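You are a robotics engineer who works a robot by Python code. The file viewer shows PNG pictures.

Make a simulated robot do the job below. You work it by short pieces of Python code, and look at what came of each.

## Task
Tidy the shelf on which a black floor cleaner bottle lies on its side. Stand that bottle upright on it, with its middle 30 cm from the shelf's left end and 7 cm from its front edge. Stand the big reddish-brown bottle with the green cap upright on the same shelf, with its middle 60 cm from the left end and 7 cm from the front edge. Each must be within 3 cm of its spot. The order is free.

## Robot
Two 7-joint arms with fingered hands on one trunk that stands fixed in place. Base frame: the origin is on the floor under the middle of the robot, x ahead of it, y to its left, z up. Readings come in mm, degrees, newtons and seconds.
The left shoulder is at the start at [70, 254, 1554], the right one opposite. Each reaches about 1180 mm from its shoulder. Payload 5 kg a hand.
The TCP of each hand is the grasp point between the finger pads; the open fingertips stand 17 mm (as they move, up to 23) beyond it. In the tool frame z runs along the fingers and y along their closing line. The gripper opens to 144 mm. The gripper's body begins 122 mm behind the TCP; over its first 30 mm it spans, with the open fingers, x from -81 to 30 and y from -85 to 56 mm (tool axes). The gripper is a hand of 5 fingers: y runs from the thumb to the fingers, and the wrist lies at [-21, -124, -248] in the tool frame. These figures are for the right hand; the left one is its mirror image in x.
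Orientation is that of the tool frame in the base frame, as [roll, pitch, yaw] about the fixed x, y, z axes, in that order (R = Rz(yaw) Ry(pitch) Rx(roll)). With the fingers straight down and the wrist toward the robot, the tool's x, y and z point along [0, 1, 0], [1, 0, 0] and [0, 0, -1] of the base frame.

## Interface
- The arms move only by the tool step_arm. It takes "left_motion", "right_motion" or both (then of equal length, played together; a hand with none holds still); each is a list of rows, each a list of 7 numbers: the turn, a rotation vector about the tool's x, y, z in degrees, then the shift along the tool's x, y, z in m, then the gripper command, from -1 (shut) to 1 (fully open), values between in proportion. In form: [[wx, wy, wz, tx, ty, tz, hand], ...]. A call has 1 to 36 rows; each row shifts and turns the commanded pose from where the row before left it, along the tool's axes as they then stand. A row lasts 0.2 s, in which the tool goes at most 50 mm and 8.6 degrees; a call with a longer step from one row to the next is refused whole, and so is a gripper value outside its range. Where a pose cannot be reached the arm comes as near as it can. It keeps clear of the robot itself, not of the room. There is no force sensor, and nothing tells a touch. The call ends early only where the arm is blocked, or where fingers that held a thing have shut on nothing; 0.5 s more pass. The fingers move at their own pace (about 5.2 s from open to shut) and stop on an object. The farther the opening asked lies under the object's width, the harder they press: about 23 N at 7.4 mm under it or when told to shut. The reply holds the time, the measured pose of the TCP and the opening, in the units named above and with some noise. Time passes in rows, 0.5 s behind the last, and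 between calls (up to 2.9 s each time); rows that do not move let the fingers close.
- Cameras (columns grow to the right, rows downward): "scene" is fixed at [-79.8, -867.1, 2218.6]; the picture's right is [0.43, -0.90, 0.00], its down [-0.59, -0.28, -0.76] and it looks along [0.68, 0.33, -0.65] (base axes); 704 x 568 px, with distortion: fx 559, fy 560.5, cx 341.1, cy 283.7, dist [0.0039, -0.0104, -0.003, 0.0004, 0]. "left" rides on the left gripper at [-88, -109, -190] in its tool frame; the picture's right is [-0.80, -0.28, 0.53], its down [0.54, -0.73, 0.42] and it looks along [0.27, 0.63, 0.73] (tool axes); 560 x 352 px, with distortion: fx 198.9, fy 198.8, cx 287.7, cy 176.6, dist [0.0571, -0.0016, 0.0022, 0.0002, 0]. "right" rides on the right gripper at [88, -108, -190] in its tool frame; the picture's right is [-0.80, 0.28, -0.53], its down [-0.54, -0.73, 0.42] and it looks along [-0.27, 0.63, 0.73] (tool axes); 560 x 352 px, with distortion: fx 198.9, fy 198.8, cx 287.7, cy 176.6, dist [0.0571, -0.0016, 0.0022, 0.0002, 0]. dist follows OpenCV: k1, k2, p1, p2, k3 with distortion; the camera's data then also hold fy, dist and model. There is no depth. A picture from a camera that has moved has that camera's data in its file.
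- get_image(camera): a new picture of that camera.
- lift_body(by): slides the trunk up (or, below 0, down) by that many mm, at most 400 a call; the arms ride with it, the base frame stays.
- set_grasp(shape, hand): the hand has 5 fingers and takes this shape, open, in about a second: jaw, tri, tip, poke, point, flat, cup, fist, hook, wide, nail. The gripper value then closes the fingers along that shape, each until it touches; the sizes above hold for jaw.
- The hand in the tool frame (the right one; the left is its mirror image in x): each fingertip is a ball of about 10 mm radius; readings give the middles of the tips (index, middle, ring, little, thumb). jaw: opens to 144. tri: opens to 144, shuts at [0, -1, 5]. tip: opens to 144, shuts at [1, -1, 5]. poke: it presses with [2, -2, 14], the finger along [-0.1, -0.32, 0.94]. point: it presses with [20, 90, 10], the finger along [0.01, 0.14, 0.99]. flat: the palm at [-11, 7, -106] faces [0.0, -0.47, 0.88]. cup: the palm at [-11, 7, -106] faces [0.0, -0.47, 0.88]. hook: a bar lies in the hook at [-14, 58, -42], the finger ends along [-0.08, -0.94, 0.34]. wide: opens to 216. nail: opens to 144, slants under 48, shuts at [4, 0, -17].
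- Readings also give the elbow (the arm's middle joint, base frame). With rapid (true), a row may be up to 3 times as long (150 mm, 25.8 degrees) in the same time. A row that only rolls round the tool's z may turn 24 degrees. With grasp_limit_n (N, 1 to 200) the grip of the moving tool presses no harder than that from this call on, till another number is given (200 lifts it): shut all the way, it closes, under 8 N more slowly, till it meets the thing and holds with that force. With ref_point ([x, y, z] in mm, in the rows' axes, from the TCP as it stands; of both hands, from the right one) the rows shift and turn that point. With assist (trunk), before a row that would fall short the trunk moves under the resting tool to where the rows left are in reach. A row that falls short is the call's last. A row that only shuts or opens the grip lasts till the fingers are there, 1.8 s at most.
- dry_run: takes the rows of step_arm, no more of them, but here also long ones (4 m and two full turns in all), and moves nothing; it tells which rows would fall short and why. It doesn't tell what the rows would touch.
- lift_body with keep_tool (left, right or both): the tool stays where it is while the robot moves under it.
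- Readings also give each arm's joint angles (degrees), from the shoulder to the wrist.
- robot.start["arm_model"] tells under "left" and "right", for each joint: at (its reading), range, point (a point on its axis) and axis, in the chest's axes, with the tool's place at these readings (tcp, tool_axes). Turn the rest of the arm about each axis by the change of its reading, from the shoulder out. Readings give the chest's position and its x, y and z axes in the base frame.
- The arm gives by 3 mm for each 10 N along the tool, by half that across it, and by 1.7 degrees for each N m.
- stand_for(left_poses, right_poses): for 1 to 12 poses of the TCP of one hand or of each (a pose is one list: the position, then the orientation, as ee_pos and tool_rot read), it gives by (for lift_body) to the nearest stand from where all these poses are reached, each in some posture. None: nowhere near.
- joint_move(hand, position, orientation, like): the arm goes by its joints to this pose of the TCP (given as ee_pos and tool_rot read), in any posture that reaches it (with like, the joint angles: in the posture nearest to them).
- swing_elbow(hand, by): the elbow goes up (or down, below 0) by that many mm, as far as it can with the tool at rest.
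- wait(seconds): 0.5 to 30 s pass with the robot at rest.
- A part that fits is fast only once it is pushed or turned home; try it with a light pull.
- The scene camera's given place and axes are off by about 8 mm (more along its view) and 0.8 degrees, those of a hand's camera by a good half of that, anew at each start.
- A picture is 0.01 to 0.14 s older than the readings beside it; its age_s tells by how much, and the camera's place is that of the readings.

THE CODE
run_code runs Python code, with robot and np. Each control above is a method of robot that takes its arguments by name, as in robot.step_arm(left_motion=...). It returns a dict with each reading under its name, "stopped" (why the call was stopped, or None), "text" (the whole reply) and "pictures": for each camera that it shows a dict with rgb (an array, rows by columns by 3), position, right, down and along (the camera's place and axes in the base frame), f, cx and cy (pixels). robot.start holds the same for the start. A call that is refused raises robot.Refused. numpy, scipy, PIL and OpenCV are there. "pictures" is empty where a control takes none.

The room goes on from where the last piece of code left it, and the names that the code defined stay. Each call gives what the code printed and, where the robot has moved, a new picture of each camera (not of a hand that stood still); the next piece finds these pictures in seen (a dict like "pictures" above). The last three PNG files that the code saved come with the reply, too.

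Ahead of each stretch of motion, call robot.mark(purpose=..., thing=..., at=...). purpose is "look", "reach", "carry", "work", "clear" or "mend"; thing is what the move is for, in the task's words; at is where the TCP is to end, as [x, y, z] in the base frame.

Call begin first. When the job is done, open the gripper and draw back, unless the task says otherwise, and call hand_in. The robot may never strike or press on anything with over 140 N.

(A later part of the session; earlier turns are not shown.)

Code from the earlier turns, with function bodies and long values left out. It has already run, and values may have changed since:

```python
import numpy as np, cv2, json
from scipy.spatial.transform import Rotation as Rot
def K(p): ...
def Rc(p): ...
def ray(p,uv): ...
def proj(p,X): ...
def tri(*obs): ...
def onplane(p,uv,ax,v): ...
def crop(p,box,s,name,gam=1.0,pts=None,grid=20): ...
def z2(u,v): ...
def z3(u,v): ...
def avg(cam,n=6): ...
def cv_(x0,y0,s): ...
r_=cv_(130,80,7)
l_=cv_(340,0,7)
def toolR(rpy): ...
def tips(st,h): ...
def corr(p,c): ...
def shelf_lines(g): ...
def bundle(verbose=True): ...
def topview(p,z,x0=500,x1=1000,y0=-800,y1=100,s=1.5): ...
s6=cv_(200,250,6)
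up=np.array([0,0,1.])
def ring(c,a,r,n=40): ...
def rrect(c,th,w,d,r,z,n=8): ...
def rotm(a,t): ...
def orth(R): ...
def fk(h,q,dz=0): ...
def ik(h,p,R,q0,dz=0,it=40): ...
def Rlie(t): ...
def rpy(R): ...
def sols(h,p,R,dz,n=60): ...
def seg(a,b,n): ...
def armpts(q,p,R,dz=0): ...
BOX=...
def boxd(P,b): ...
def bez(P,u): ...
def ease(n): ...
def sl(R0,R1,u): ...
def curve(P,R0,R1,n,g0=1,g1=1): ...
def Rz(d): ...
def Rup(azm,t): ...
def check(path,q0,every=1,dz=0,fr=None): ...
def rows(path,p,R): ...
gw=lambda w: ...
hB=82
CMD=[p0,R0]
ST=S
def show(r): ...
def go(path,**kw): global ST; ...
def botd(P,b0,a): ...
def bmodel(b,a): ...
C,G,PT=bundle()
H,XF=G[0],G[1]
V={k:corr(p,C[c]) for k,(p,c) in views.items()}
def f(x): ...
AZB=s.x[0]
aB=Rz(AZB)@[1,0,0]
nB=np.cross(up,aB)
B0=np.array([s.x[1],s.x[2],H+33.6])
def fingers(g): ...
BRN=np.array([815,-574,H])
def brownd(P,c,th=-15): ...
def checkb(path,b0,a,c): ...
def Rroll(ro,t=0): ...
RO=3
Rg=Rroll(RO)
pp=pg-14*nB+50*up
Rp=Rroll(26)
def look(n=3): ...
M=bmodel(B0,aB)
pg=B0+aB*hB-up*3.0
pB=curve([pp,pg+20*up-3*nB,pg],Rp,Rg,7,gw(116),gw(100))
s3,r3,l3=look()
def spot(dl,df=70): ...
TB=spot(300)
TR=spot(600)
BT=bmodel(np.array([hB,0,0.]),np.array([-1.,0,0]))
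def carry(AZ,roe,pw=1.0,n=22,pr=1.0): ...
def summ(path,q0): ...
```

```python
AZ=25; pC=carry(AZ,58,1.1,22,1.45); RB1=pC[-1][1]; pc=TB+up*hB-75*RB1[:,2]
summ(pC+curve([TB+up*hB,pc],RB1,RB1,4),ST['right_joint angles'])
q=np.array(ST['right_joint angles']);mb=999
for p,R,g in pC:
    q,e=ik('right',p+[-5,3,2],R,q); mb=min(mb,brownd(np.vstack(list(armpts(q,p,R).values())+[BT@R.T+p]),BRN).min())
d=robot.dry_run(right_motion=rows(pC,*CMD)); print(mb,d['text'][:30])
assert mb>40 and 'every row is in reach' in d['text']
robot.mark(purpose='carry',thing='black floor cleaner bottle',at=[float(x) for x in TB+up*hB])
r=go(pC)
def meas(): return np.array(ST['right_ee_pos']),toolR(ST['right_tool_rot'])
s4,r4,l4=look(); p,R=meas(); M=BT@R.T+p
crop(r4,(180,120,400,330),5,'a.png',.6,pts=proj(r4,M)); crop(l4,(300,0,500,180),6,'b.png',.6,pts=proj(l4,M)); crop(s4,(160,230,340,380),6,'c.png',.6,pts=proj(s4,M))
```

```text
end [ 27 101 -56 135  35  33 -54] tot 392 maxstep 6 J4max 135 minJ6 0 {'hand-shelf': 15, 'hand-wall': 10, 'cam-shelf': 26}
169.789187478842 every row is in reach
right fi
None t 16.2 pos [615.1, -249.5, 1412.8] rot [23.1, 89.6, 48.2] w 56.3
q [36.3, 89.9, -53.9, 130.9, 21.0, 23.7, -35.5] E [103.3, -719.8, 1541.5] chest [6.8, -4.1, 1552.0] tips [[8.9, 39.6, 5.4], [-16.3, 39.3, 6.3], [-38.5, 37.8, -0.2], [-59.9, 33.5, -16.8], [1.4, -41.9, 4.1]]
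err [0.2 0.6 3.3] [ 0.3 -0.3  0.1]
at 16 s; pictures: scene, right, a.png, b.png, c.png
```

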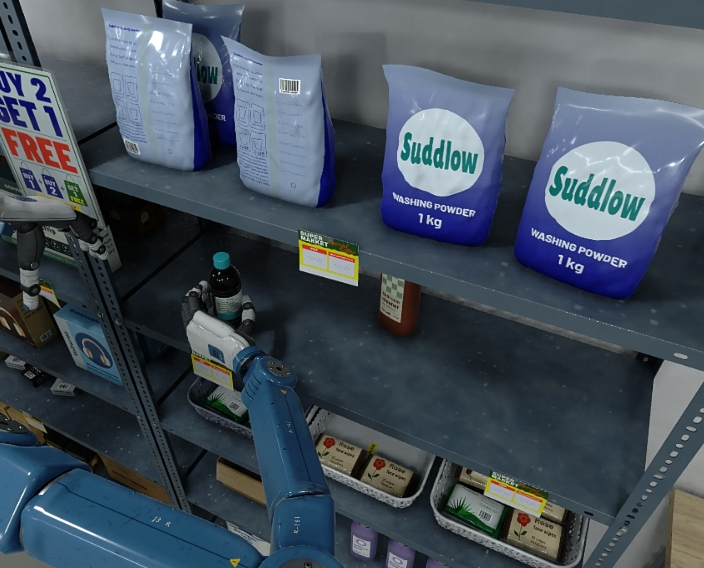

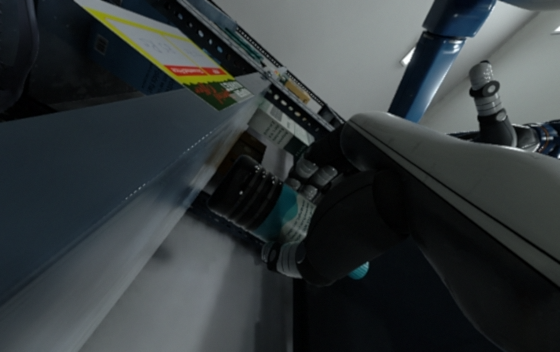

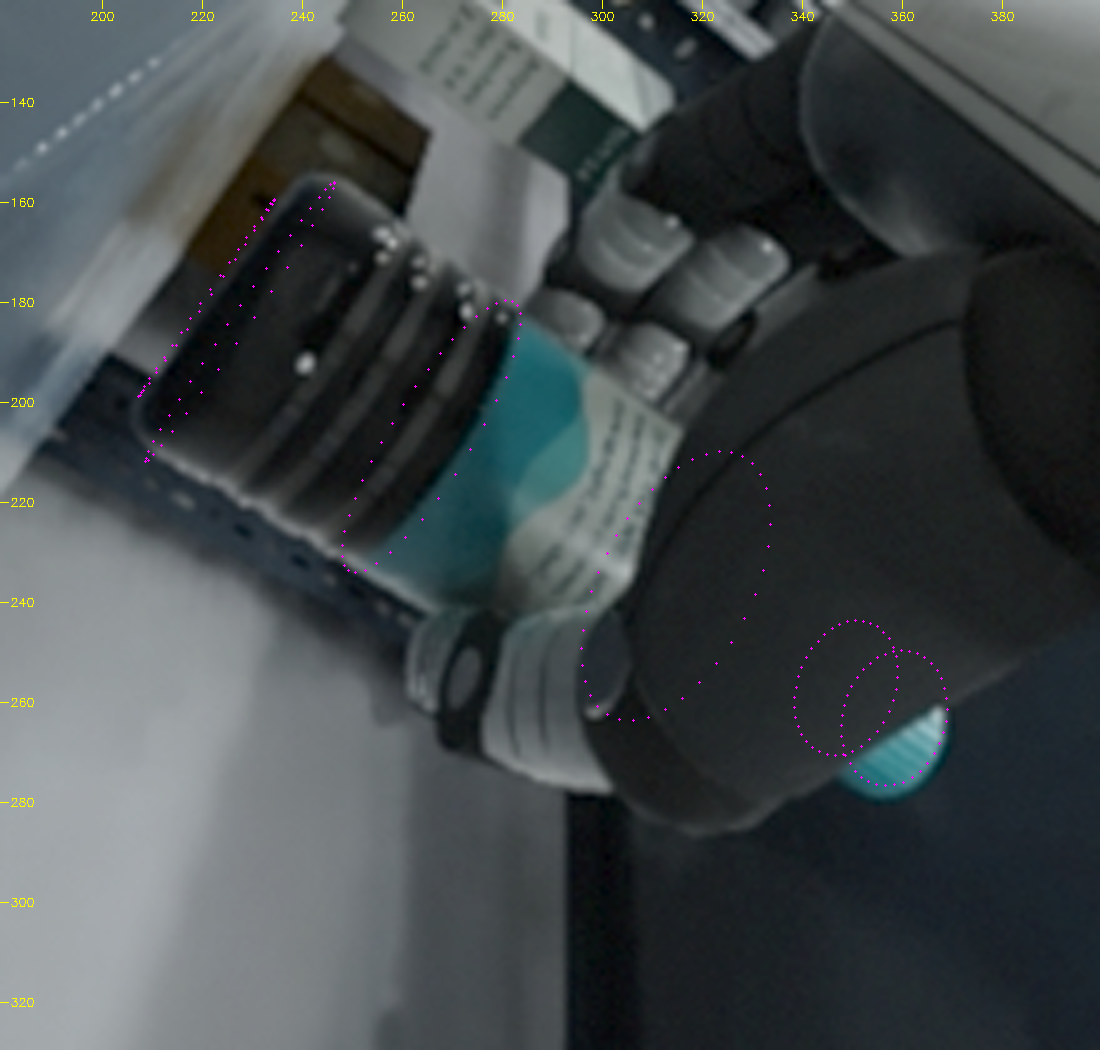

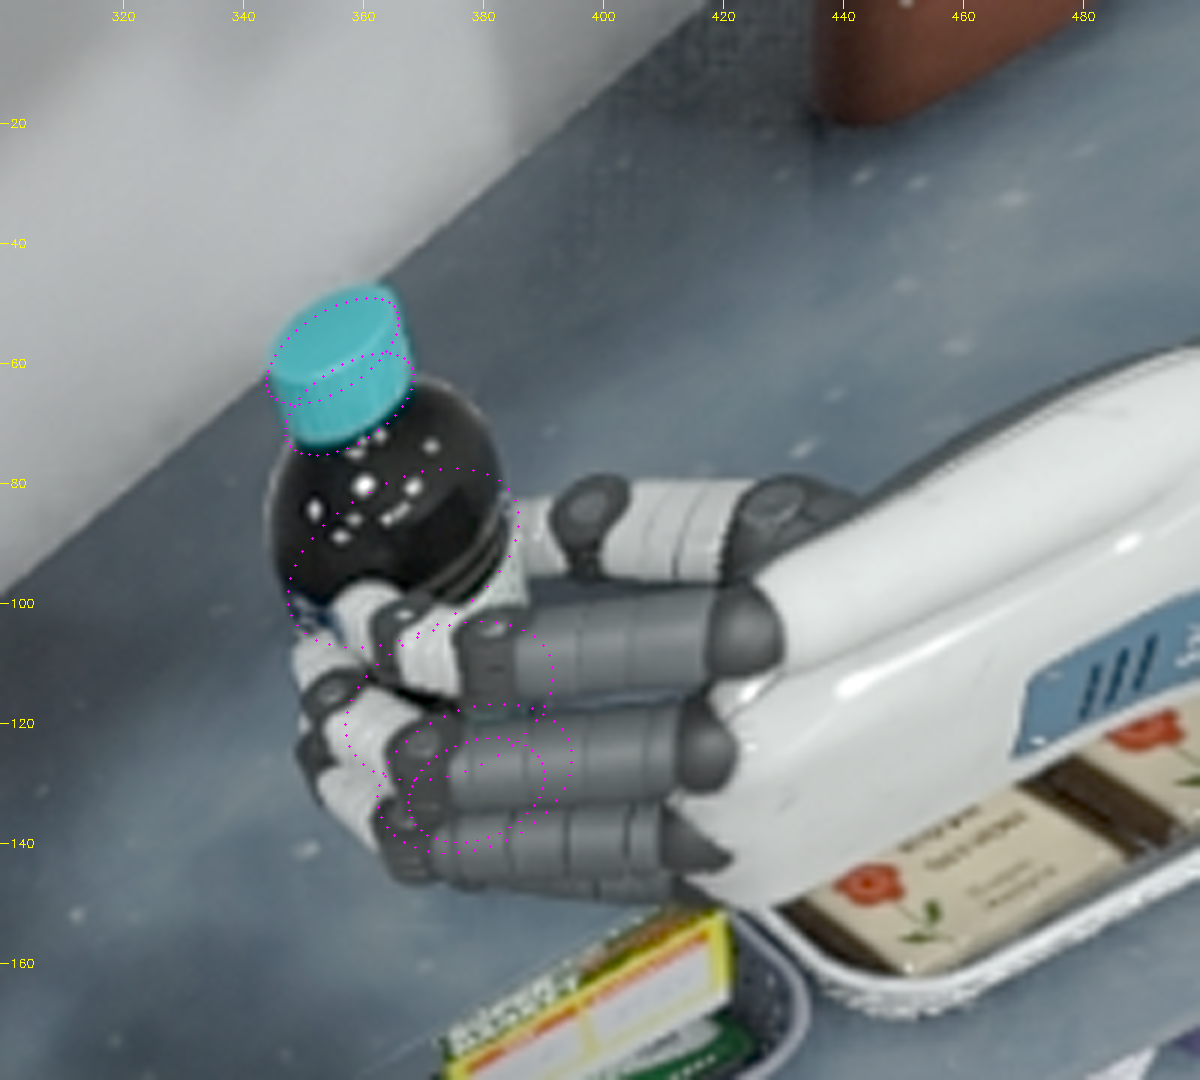

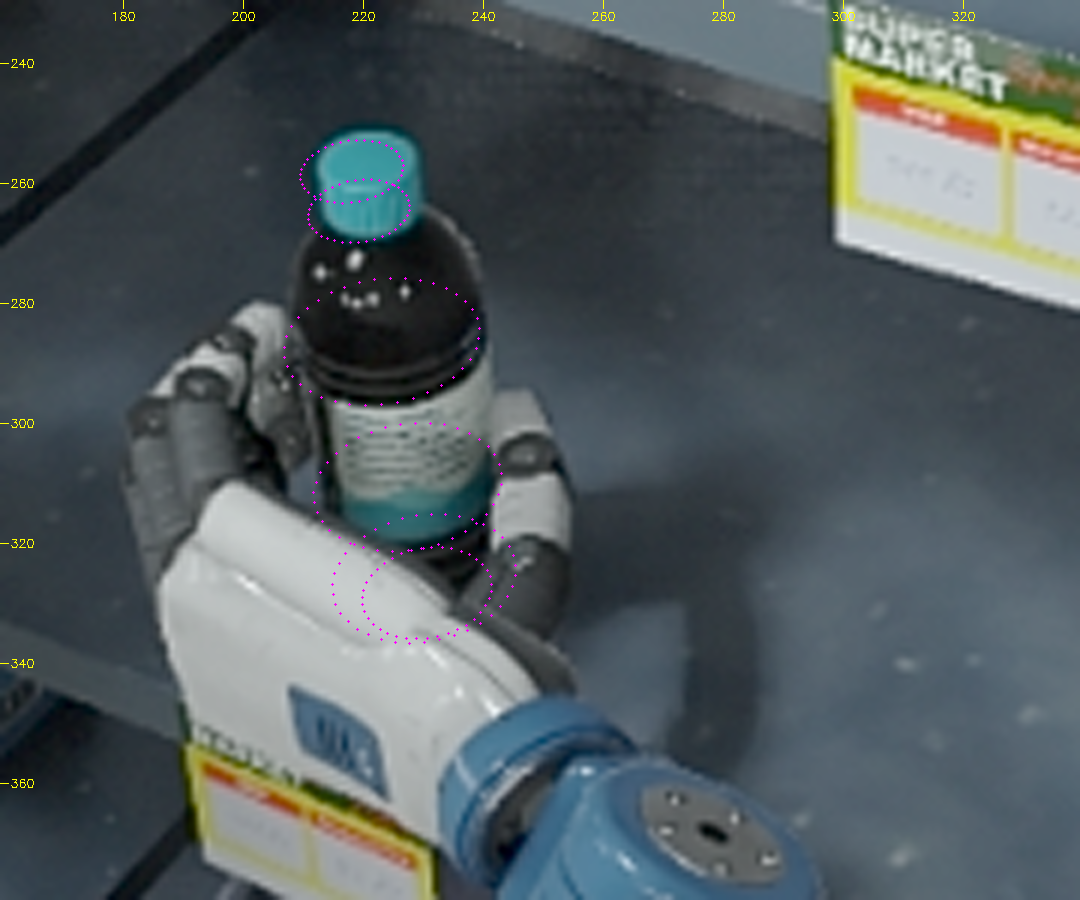

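```python
rE=cv_(180,120,5)
for uv in [(55,140),(150,65)]: print(onplane(r4,rE(*uv),0,XF+1))
print('back',onplane(r4,rE(20,470),0,G[2]))
for uv in [(270,212),(150,385),(210,298)]:
    o,d=ray(r4,rE(*uv)); t=(p-o)[:2]@d[:2]/(d[:2]@d[:2]); print('base',o+t*d)
print('cap top',tri((s4,cv_(160,230,6)(366,158)),(l4,cv_(300,0,6)(333,333))),p)
```

```text
[ 545.3 -340.8 1309.5]
[ 545.3 -317.1 1309.5]
back [ 942.8   -6.1 1310.9]
base [ 596.7 -239.2 1331.4]
base [ 631.  -263.1 1331.3]
base [ 615.4 -249.7 1331.3]
cap top (array([ 618.8, -253. , 1533.1]), array([1.1, 1.1])) [ 615.1 -249.5 1412.8]
at 16 s; pictures: none, as the robot has not moved
```

```python
ax=RB1@np.array([-1,-0.024,0.006]); ax/=np.linalg.norm(ax); w=np.cross(ax,up)
RB2=Rot.from_rotvec(w).as_matrix()@RB1
pd=CMD[0]+[0,0,-21.5]
r=go(curve([CMD[0],pd],RB1,RB2,5,-1,-1))
s4,r4,l4=look(); p,R=meas(); M=BT@R.T+p
crop(r4,(150,100,400,330),4,'a.png',.6,pts=proj(r4,M))
```

```text
None t 17.5 pos [614.6, -248.6, 1392.1] rot [-63.2, 88.6, -37.9] w 56.0
q [34.8, 88.9, -54.9, 130.1, 21.0, 23.9, -39.1] E [108.7, -721.0, 1531.1] chest [6.8, -3.9, 1552.1] tips [[8.9, 39.6, 5.4], [-16.3, 39.3, 6.3], [-38.9, 39.2, 0.1], [-59.9, 33.5, -16.8], [0.6, -41.9, 4.3]]
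err [-0.3  1.5  4.1] [ 0.2 -0.2  0.3]
at 17 s; pictures: scene, right, a.png
```

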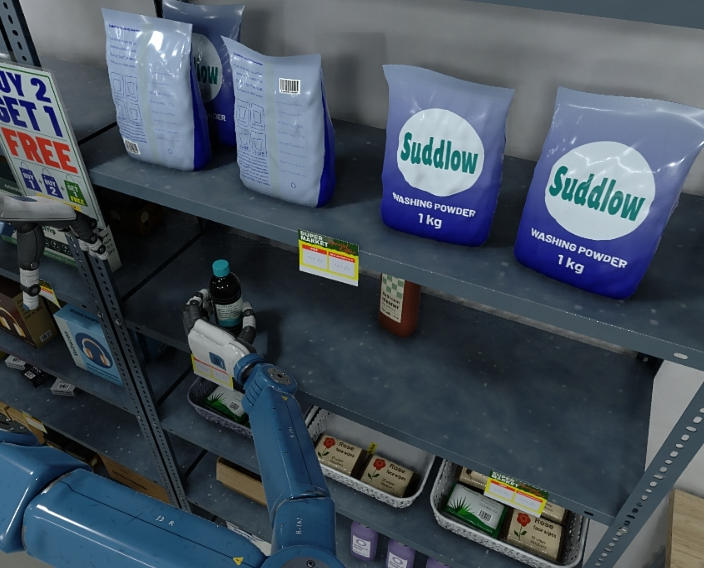

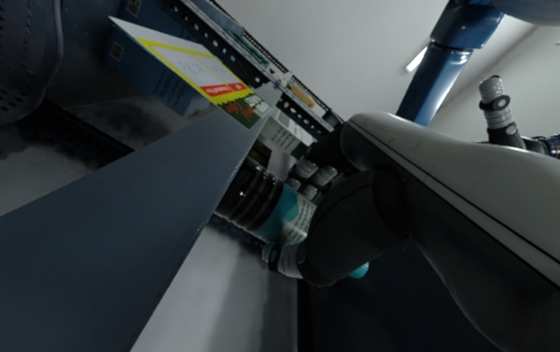

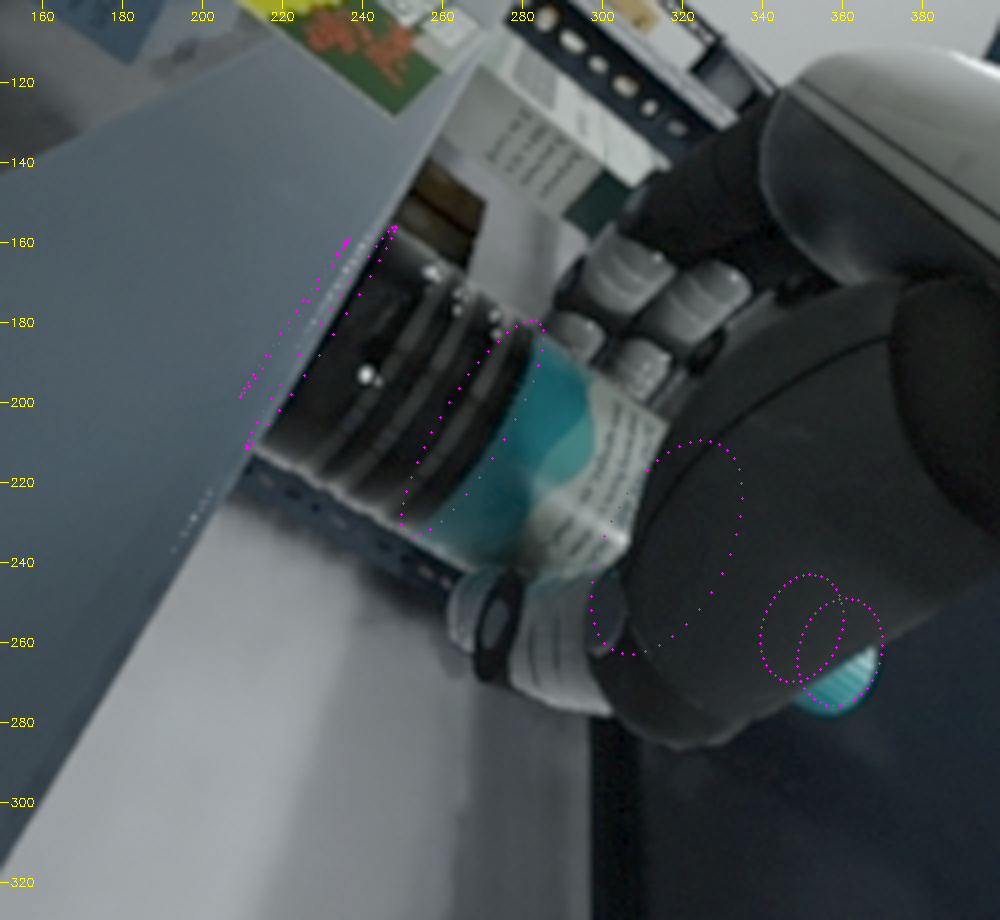

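```python
H=1310.5; TB[2]=H; TR[2]=H
s5,r5_,l5_=look()
Lbl=tri((V['s'],s6(1078,370)),(V['r'],r_(1143,485)),(V['l'],l_(772,10)))[0]; Lbr=onplane(V['s'],s6(1203,438),2,Lbl[2]); print(Lbl,Lbr)
BRN=np.array([810,-573.5,H])
def brmodel(c,th=-15): return np.vstack([rrect(c,th,87,56,20,c[2]+z) for z in (5,60,120,180)])
crop(s5,(350,250,450,350),9,'a.png',.6,pts=proj(s5,brmodel(BRN)))
hR=118
for t in (-12,-18):
    Rb=Rup(-15,t); fw=Rz(-15)@[1,0,0]; pb=BRN+up*(hR-3)-4*fw; ppb=pb-95*fw+8*up
    U=ease(20); pD=[(bez([pd,pd-110*RB1[:,2]+up*12,[545,-490,1450],ppb],u),sl(RB2,Rb,np.clip((u-.2)/.8,0,1)**1.3),min(1,gw(100+5*(i+1)))) for i,u in enumerate(U)]
    pE=curve([ppb,pb],Rb,Rb,6,1,gw(125))
    pF=curve([pb,pb+up*14,TR+up*(hR+12),TR+up*hR],Rb,Rb,10,-1,-1)+curve([TR+up*hR,TR+up*(hR+20)-100*fw],Rb,Rb,5)
    q=summ(pD,ST['right_joint angles']); q=summ(pE,q); q=summ(pF,q); checkb(pD+pE,TB,up,BRN)
    print(robot.dry_run(right_motion=rows(pD+pE+pF[::2],*CMD))['text'][:100])
```

```text
[ 792.9 -534.3 1357.5] [ 777.2 -591.2 1357.5]
 end [ 48 100 -59 119  60   3 -52] tot 194 maxstep 5 J4max 132 minJ6 3 {'hand-shelf': 39, 'cam-shelf': 28}
 end [-22  96  10 105  36   6 -27] tot 214 maxstep 21 J4max 119 minJ6 3 {'cam-shelf': 35}
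 end [ 64 126 -81 140  52  12 -47] tot 304 maxstep 23 J4max 140 minJ6 5 {'cam-shelf': 36}
black,brown,shelf [(16, 260, 45), (18, 259, 47), (21, 257, 50), (24, 252, 53), (28, 245, 57), (31, 237, 62), (33, 228, 67), (35, 219, 73), (38, 210, 79), (44, 202, 84), (53, 193, 90), (65, 183, 95), (79, 170, 100), (92, 156, 103), (102, 141, 104), (114, 126, 105), (129, 110, 105), (148, 92, 104), (160, 78, 102), (165, 68, 101), (170, 61, 100), (177, 48, 99), (189, 31, 97), (202, 21, 95), (212, 18, 94), (217, 16, 93)]
every row is in reach
right fingertips at the last pose, as now bent (base frame): [[532.0, -487.0, 
 end [ 23 105 -37 118  45   4 -29] tot 202 maxstep 5 J4max 132 minJ6 4 {'hand-shelf': 39, 'cam-shelf': 28}
 end [-18 105   2 104  41   9 -22] tot 114 maxstep 11 J4max 118 minJ6 4 {}
 end [ 53 127 -71 139  49  12 -35] tot 237 maxstep 14 J4max 139 minJ6 7 {}
black,brown,shelf [(16, 260, 45), (18, 259, 47), (21, 257, 50), (24, 252, 53), (28, 245, 57), (31, 237, 63), (33, 228, 68), (35, 219, 75), (38, 210, 81), (44, 201, 88), (53, 193, 94), (64, 182, 98), (79, 170, 101), (92, 156, 103), (102, 141, 105), (114, 126, 105), (129, 110, 105), (148, 92, 103), (160, 76, 102), (166, 65, 101), (170, 58, 100), (178, 45, 99), (190, 29, 97), (203, 20, 95), (213, 18, 93), (218, 16, 93)]
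every row is in reach
right fingertips at the last pose, as now bent (base frame): [[530.0, -486.0,
at 17 s; pictures: scene, a.png
```

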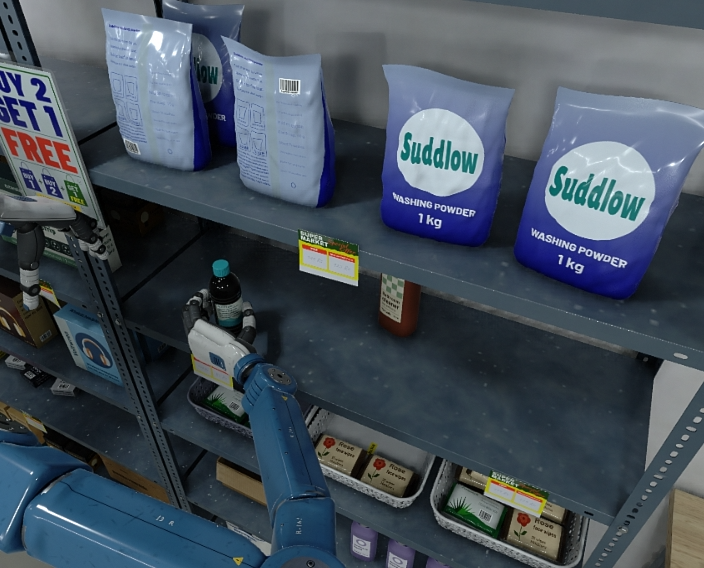

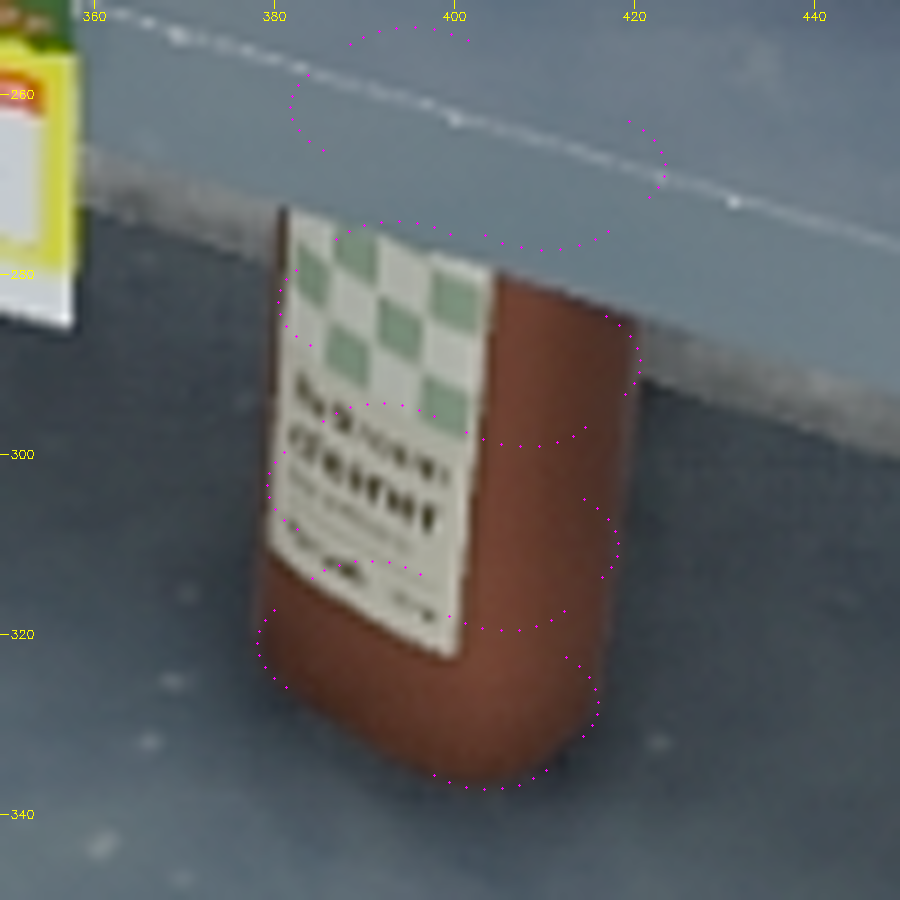

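```python
robot.mark(purpose='clear',thing='black floor cleaner bottle',at=[float(x) for x in pd])
r=go([(pd,RB2,gw(104))])
assert r['right_gripper_width']>95
pD=[(p,R,max(g,gw(104))) for p,R,g in pD]
robot.mark(purpose='reach',thing='big reddish-brown bottle with the green cap',at=[float(x) for x in pb])
r=go(pD)
s5,r5_,l5_=look(); M=np.vstack([brmodel(BRN),bmodel(TB,up)])
crop(r5_,(130,100,430,352),4,'a.png',.6,pts=proj(r5_,brmodel(BRN))); crop(l5_,(300,0,500,180),6,'b.png',.6,pts=proj(l5_,M))
```

```text
None t 19.8 pos [613.9, -249.2, 1389.6] rot [-65.2, 88.6, -40.3] w 105.4
q [34.7, 89.0, -55.0, 130.1, 21.1, 24.0, -39.4] E [108.7, -721.0, 1531.1] chest [6.5, -3.8, 1552.0] tips [[9.6, 62.0, 5.6], [-16.8, 62.3, 5.5], [-38.9, 63.4, 1.2], [-60.3, 65.2, -19.6], [0.1, -64.5, 4.7]]
err [-1.   0.9  1.6] [ 0.2 -0.2 -0.1]
None t 24.4 pos [711.5, -547.2, 1436.5] rot [179.7, 72.0, 164.6] w 139.1
q [25.1, 105.5, -37.9, 118.8, 47.0, 4.6, -30.2] E [51.9, -709.7, 1660.5] chest [5.4, -4.6, 1553.2] tips [[8.7, 79.9, 5.1], [-15.5, 82.8, 5.6], [-39.2, 83.1, -0.3], [-61.1, 79.0, -26.6], [-0.1, -82.7, 3.5]]
err [-2.9  0.7  3. ] [ 0.1 -0.  -0.1]
at 24 s; pictures: scene, right, a.png, b.png
```

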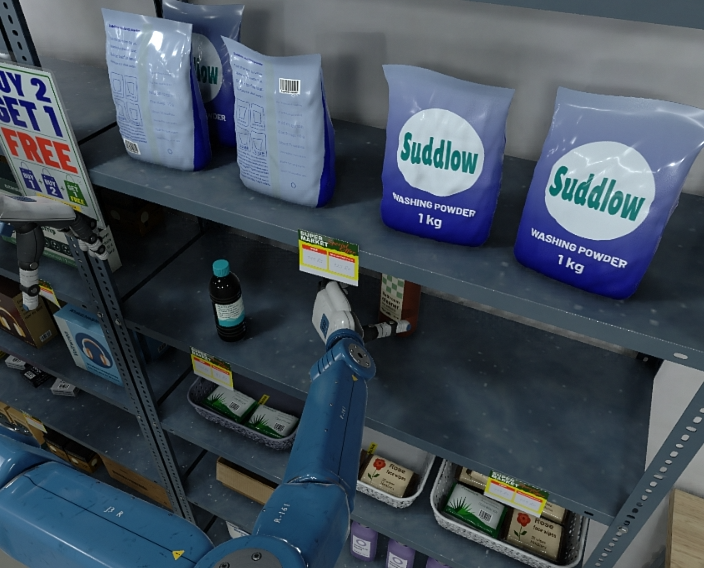

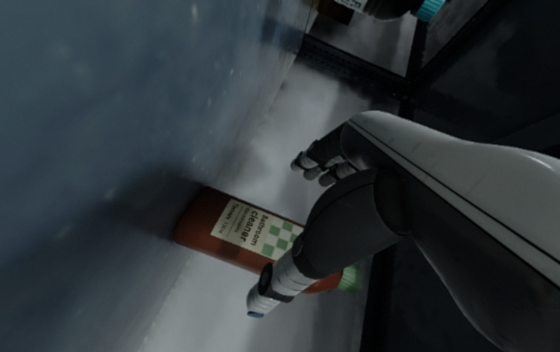

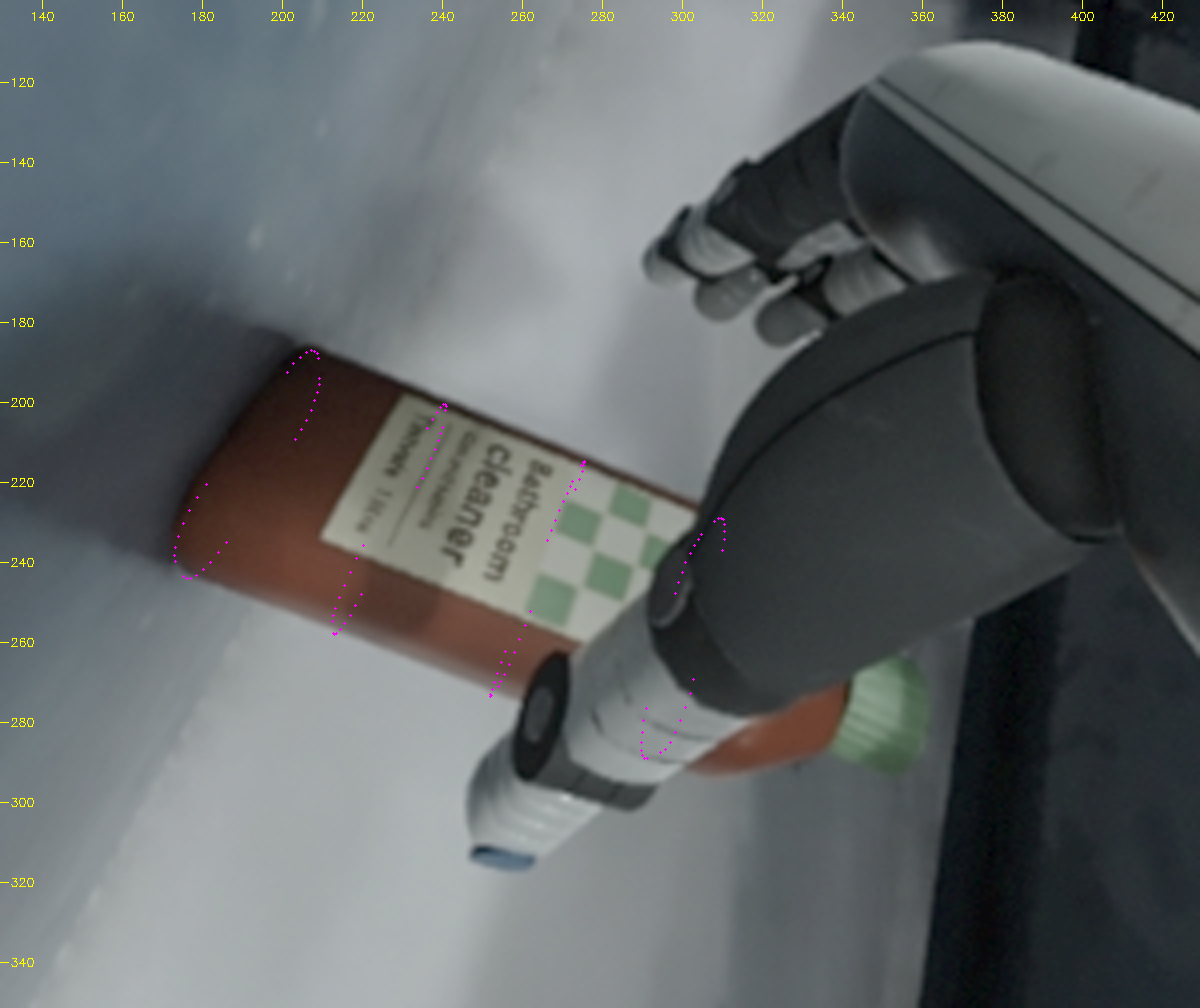

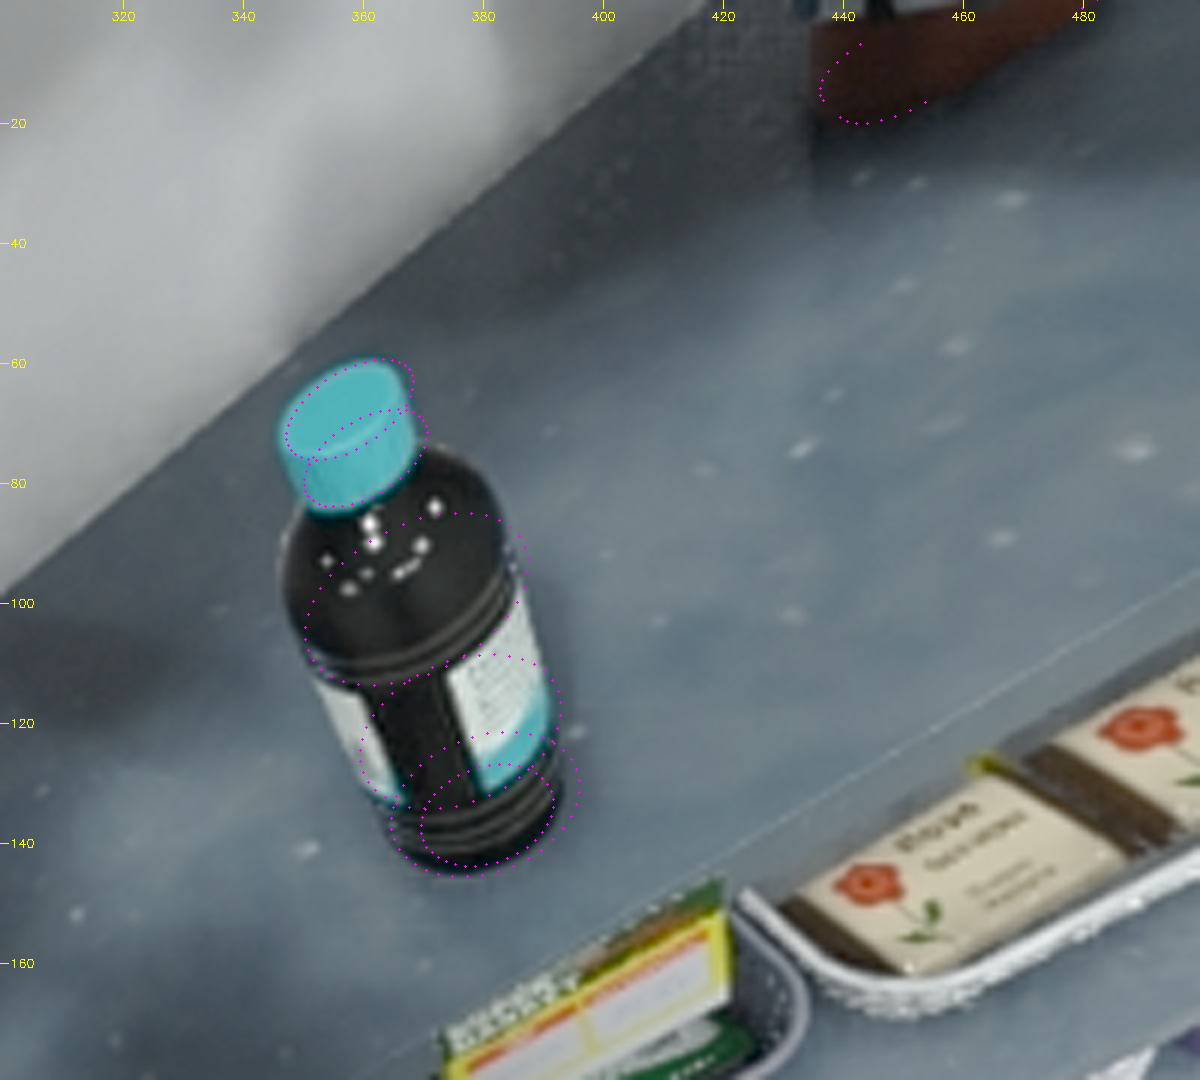

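```python
BRN=np.array([810,-572.5,H]); pb=BRN+up*(hR-3)-3*fw
pE=curve([ppb,pb],Rb,Rb,7,1,gw(122))
summ(pE,ST['right_joint angles']); checkb(pE,TB,up,BRN)
r=go(pE+[(pb,Rb,-1)])
s6_,r6,l6=look()
crop(r6,(130,100,430,352),4,'a.png',.6,pts=proj(r6,brmodel(BRN)))
```

```text
end [-18 105   2 104  42   9 -23] tot 118 maxstep 8 J4max 118 minJ6 4 {}
black,brown,shelf [(169, 58, 100), (176, 48, 99), (185, 34, 97), (195, 23, 96), (206, 18, 94), (213, 17, 93), (218, 15, 93)]
None t 29.1 pos [808.6, -571.8, 1427.6] rot [179.9, 72.2, 164.9] w 81.0
q [-17.7, 104.2, 3.2, 104.8, 36.6, 8.0, -18.2] E [138.8, -704.6, 1654.9] chest [8.7, -4.6, 1552.4] tips [[8.5, 48.2, 6.0], [-16.1, 48.7, 5.6], [-38.5, 47.8, 0.3], [-60.5, 60.1, -17.3], [0.2, -54.8, 5.3]]
err [ 1.5 -0.1  2.1] [-0.  -0.2 -0. ]
at 29 s; pictures: scene, right, a.png
```

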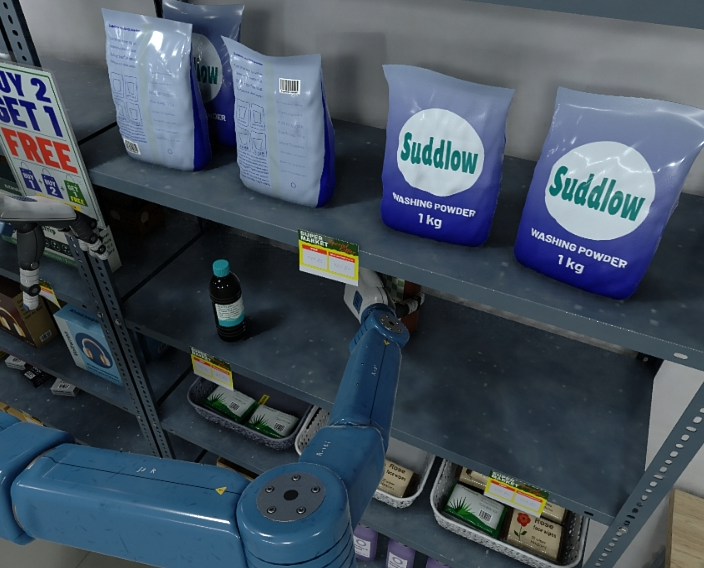

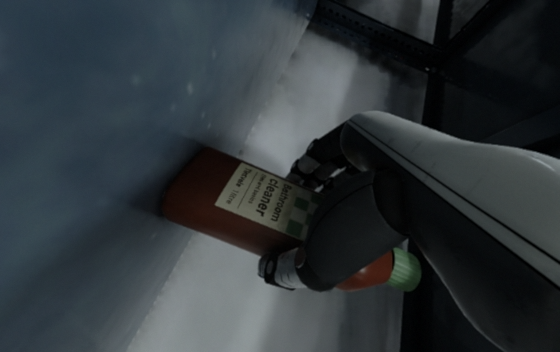

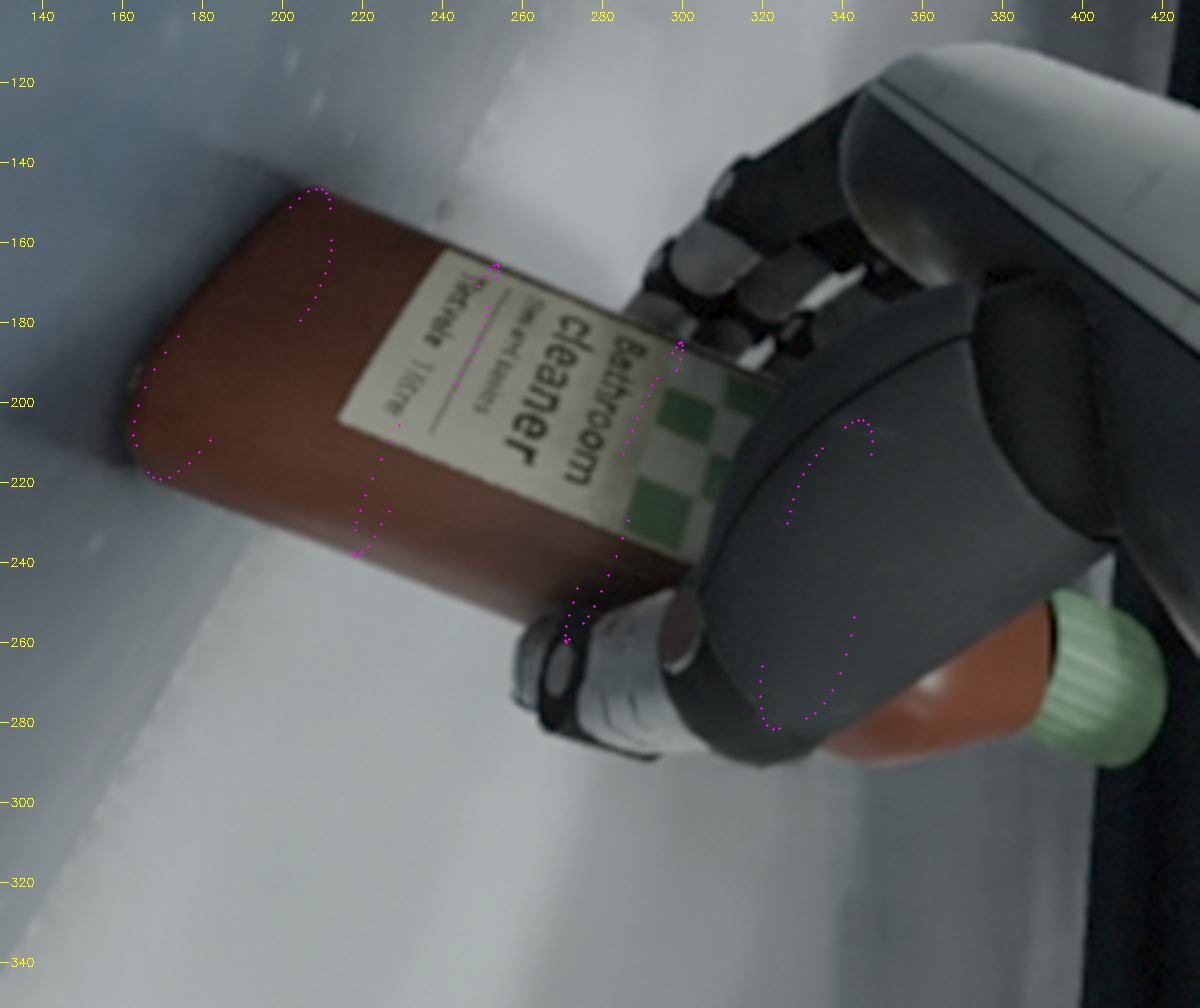

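```python
pm,Rm=meas(); offT=Rm.T@(BRN-pm); MT=(brmodel(BRN)-pm)@Rm; zgrip=pm[2]
Rb2=Rz(15)@Rb; pe=TR-Rb2@offT; pe[2]=pb[2]; print(pe)
U=ease(14); pF=[(pb+(pe-pb)*u+up*16*(1-np.exp(-(i+2)/1.8)),sl(Rb,Rb2,u),-1) for i,u in enumerate(U)]
pF=[(pb+up*5,Rb,-1)]+pF
q=summ(pF,ST['right_joint angles']); summ(curve([pe,pe+[-95,-10,20]],Rb2,Rb2,5),q)
d=robot.dry_run(right_motion=rows(pF,*CMD)); assert 'every row is in reach' in d['text']
robot.mark(purpose='carry',thing='big reddish-brown bottle with the green cap',at=[float(x) for x in pe])
r=go(pF)
s7,r7,l7=look(); p,R=meas(); M=MT@R.T+p
crop(r7,(130,100,430,352),4,'a.png',.6,pts=proj(r7,M)); crop(s7,(280,230,440,410),5,'b.png',.6,pts=proj(s7,M))
```

```text
[ 614.4 -549.7 1425.5]
 end [ 24 120 -49 118  37  34 -23] tot 167 maxstep 6 J4max 118 minJ6 8 {}
 end [ 31 130 -64 125  39  43 -28] tot 53 maxstep 4 J4max 125 minJ6 34 {}
None t 33.1 pos [613.6, -550.1, 1442.7] rot [179.3, 72.1, 179.3] w 79.0
q [24.8, 120.6, -50.1, 119.2, 38.0, 34.7, -23.9] E [-0.4, -671.4, 1759.2] chest [6.6, -4.3, 1552.9] tips [[9.2, 47.1, 5.9], [-15.2, 46.9, 6.6], [-39.0, 46.4, -0.3], [-60.5, 60.1, -17.3], [-0.1, -56.0, 3.6]]
err [-0.8 -0.4  1.2] [ 0.2 -0.1 -0. ]
at 33 s; pictures: scene, right, a.png, b.png
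```

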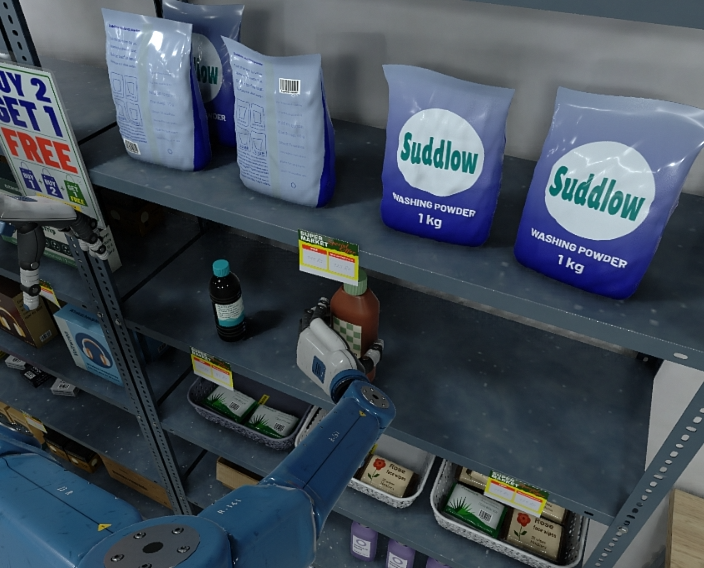

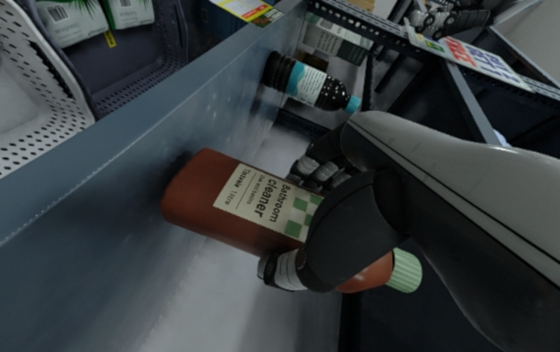

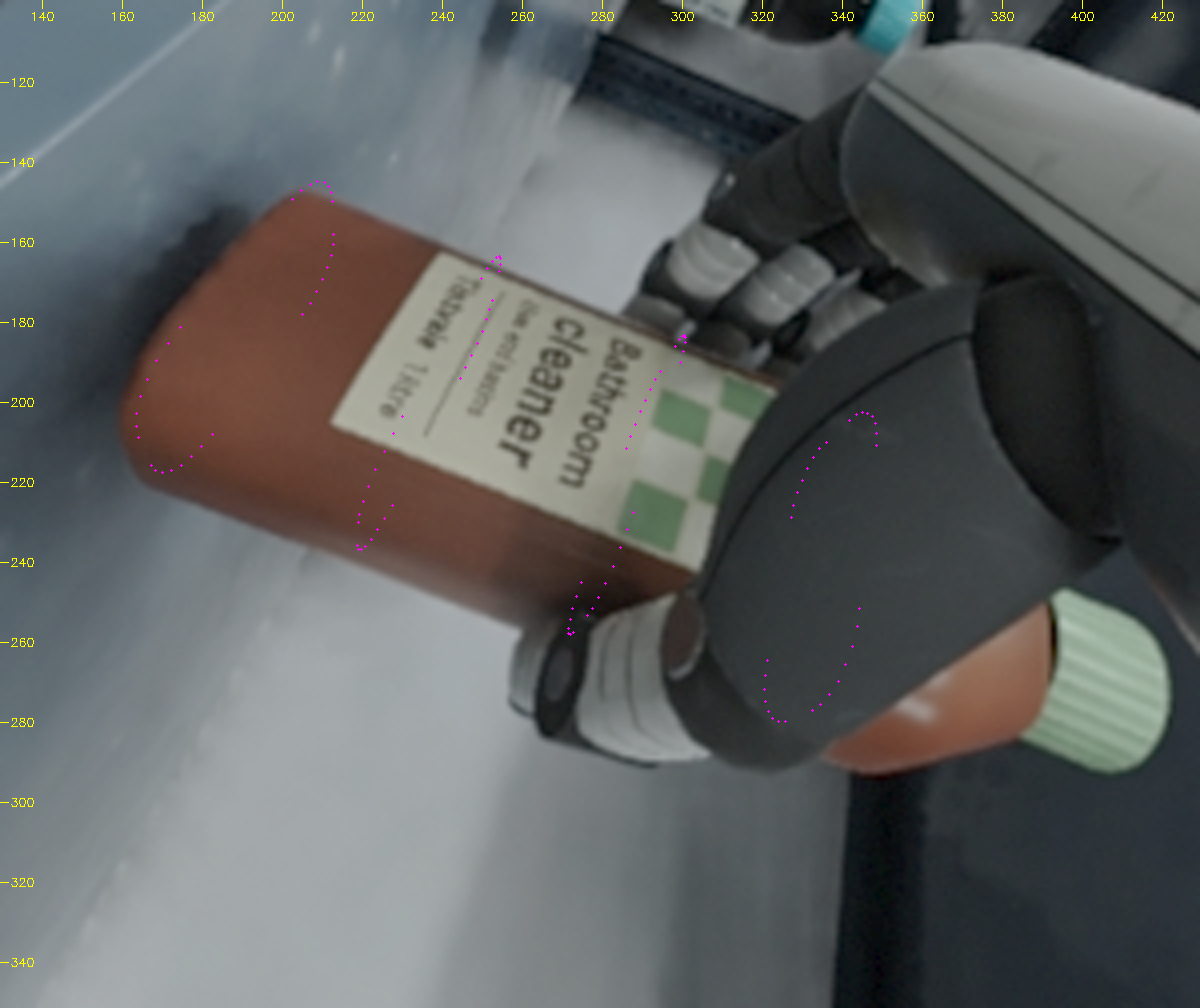

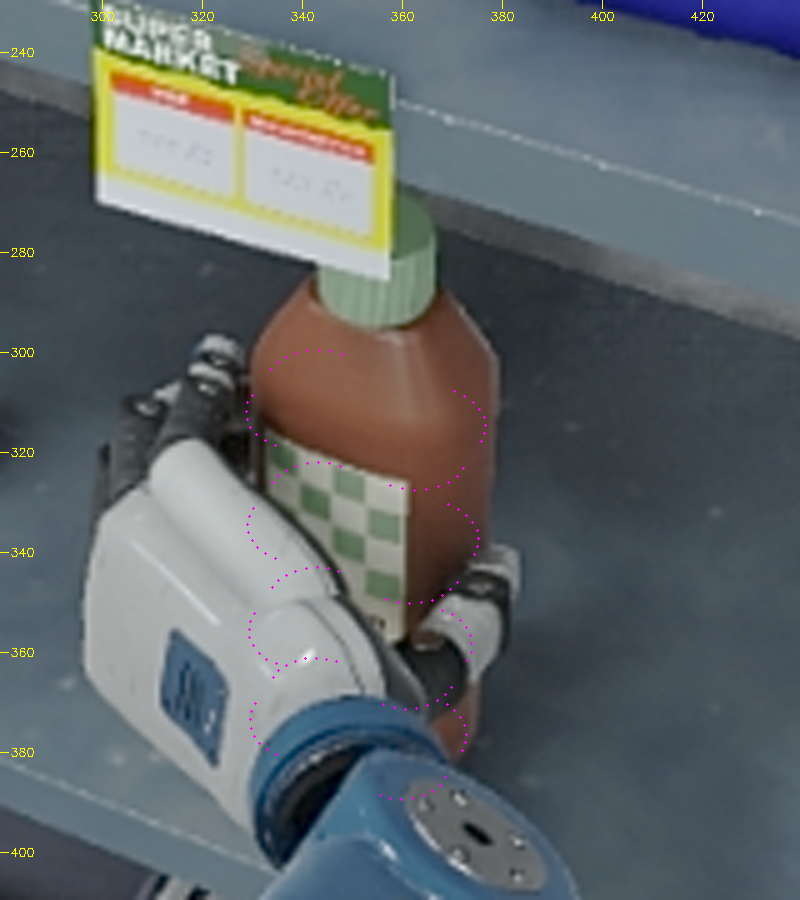

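```python
pe2=pe+[0.5,3,-0.7]
pout=pe2+[-125,-4,25]
pG=curve([pe2,pout],Rb2,Rb2,8,gw(124),1)
summ(pG,ST['right_joint angles'])
print([int((brownd(fingers(g)[:,:3]@R.T+p,TR,0)-fingers(g)[:,3]).min()) for p,R,g in pG])
d=robot.dry_run(right_motion=rows([(pe2,Rb2,-1)]+pG,*CMD)); assert 'every row is in reach' in d['text']
r=go(curve([CMD[0],pe2],Rb2,Rb2,5,-1,-1))
assert r['stopped'] is None and r['right_ee_pos'][2]<zgrip+2.5
robot.mark(purpose='clear',thing='big reddish-brown bottle with the green cap',at=[float(x) for x in pout])
r=go([(pe2,Rb2,gw(124))]+pG)
s8,r8,l8=look(4); M=np.vstack([brmodel(TR,0),bmodel(TB,up)])
crop(r8,(130,0,430,352),4,'a.png',.6,pts=proj(r8,M)); crop(s8,(100,220,420,420),5,'b.png',.6,pts=proj(s8,M))
```

```text
end [ 33 133 -67 128  39  44 -30] tot 69 maxstep 2 J4max 128 minJ6 34 {}
[16, 18, 26, 37, 52, 69, 81, 87]
None t 34.3 pos [613.5, -546.3, 1428.3] rot [179.6, 72.1, 179.7] w 79.1
q [25.3, 118.9, -51.3, 119.4, 38.0, 33.7, -25.6] E [3.1, -680.4, 1749.2] chest [6.6, -4.0, 1553.0] tips [[9.2, 47.1, 5.9], [-15.2, 46.9, 6.6], [-38.9, 47.0, 1.1], [-60.5, 60.1, -17.3], [-0.1, -56.0, 3.6]]
err [-1.4  0.4  3.5] [ 0.1 -0.1  0.1]
None t 37.8 pos [489.3, -551.1, 1451.5] rot [179.6, 72.2, 179.7] w 136.2
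q [34.5, 133.7, -67.7, 128.4, 38.9, 44.4, -30.3] E [-88.3, -614.5, 1806.8] chest [4.1, -3.6, 1552.6] tips [[7.4, 79.3, 5.5], [-15.6, 81.7, 4.8], [-38.7, 81.0, -0.7], [-60.5, 80.0, -26.6], [0.2, -83.2, 3.5]]
err [-0.6 -0.4  1.7] [ 0.1 -0.2  0.1]
at 43 s; pictures: scene, right, a.png, b.png
```

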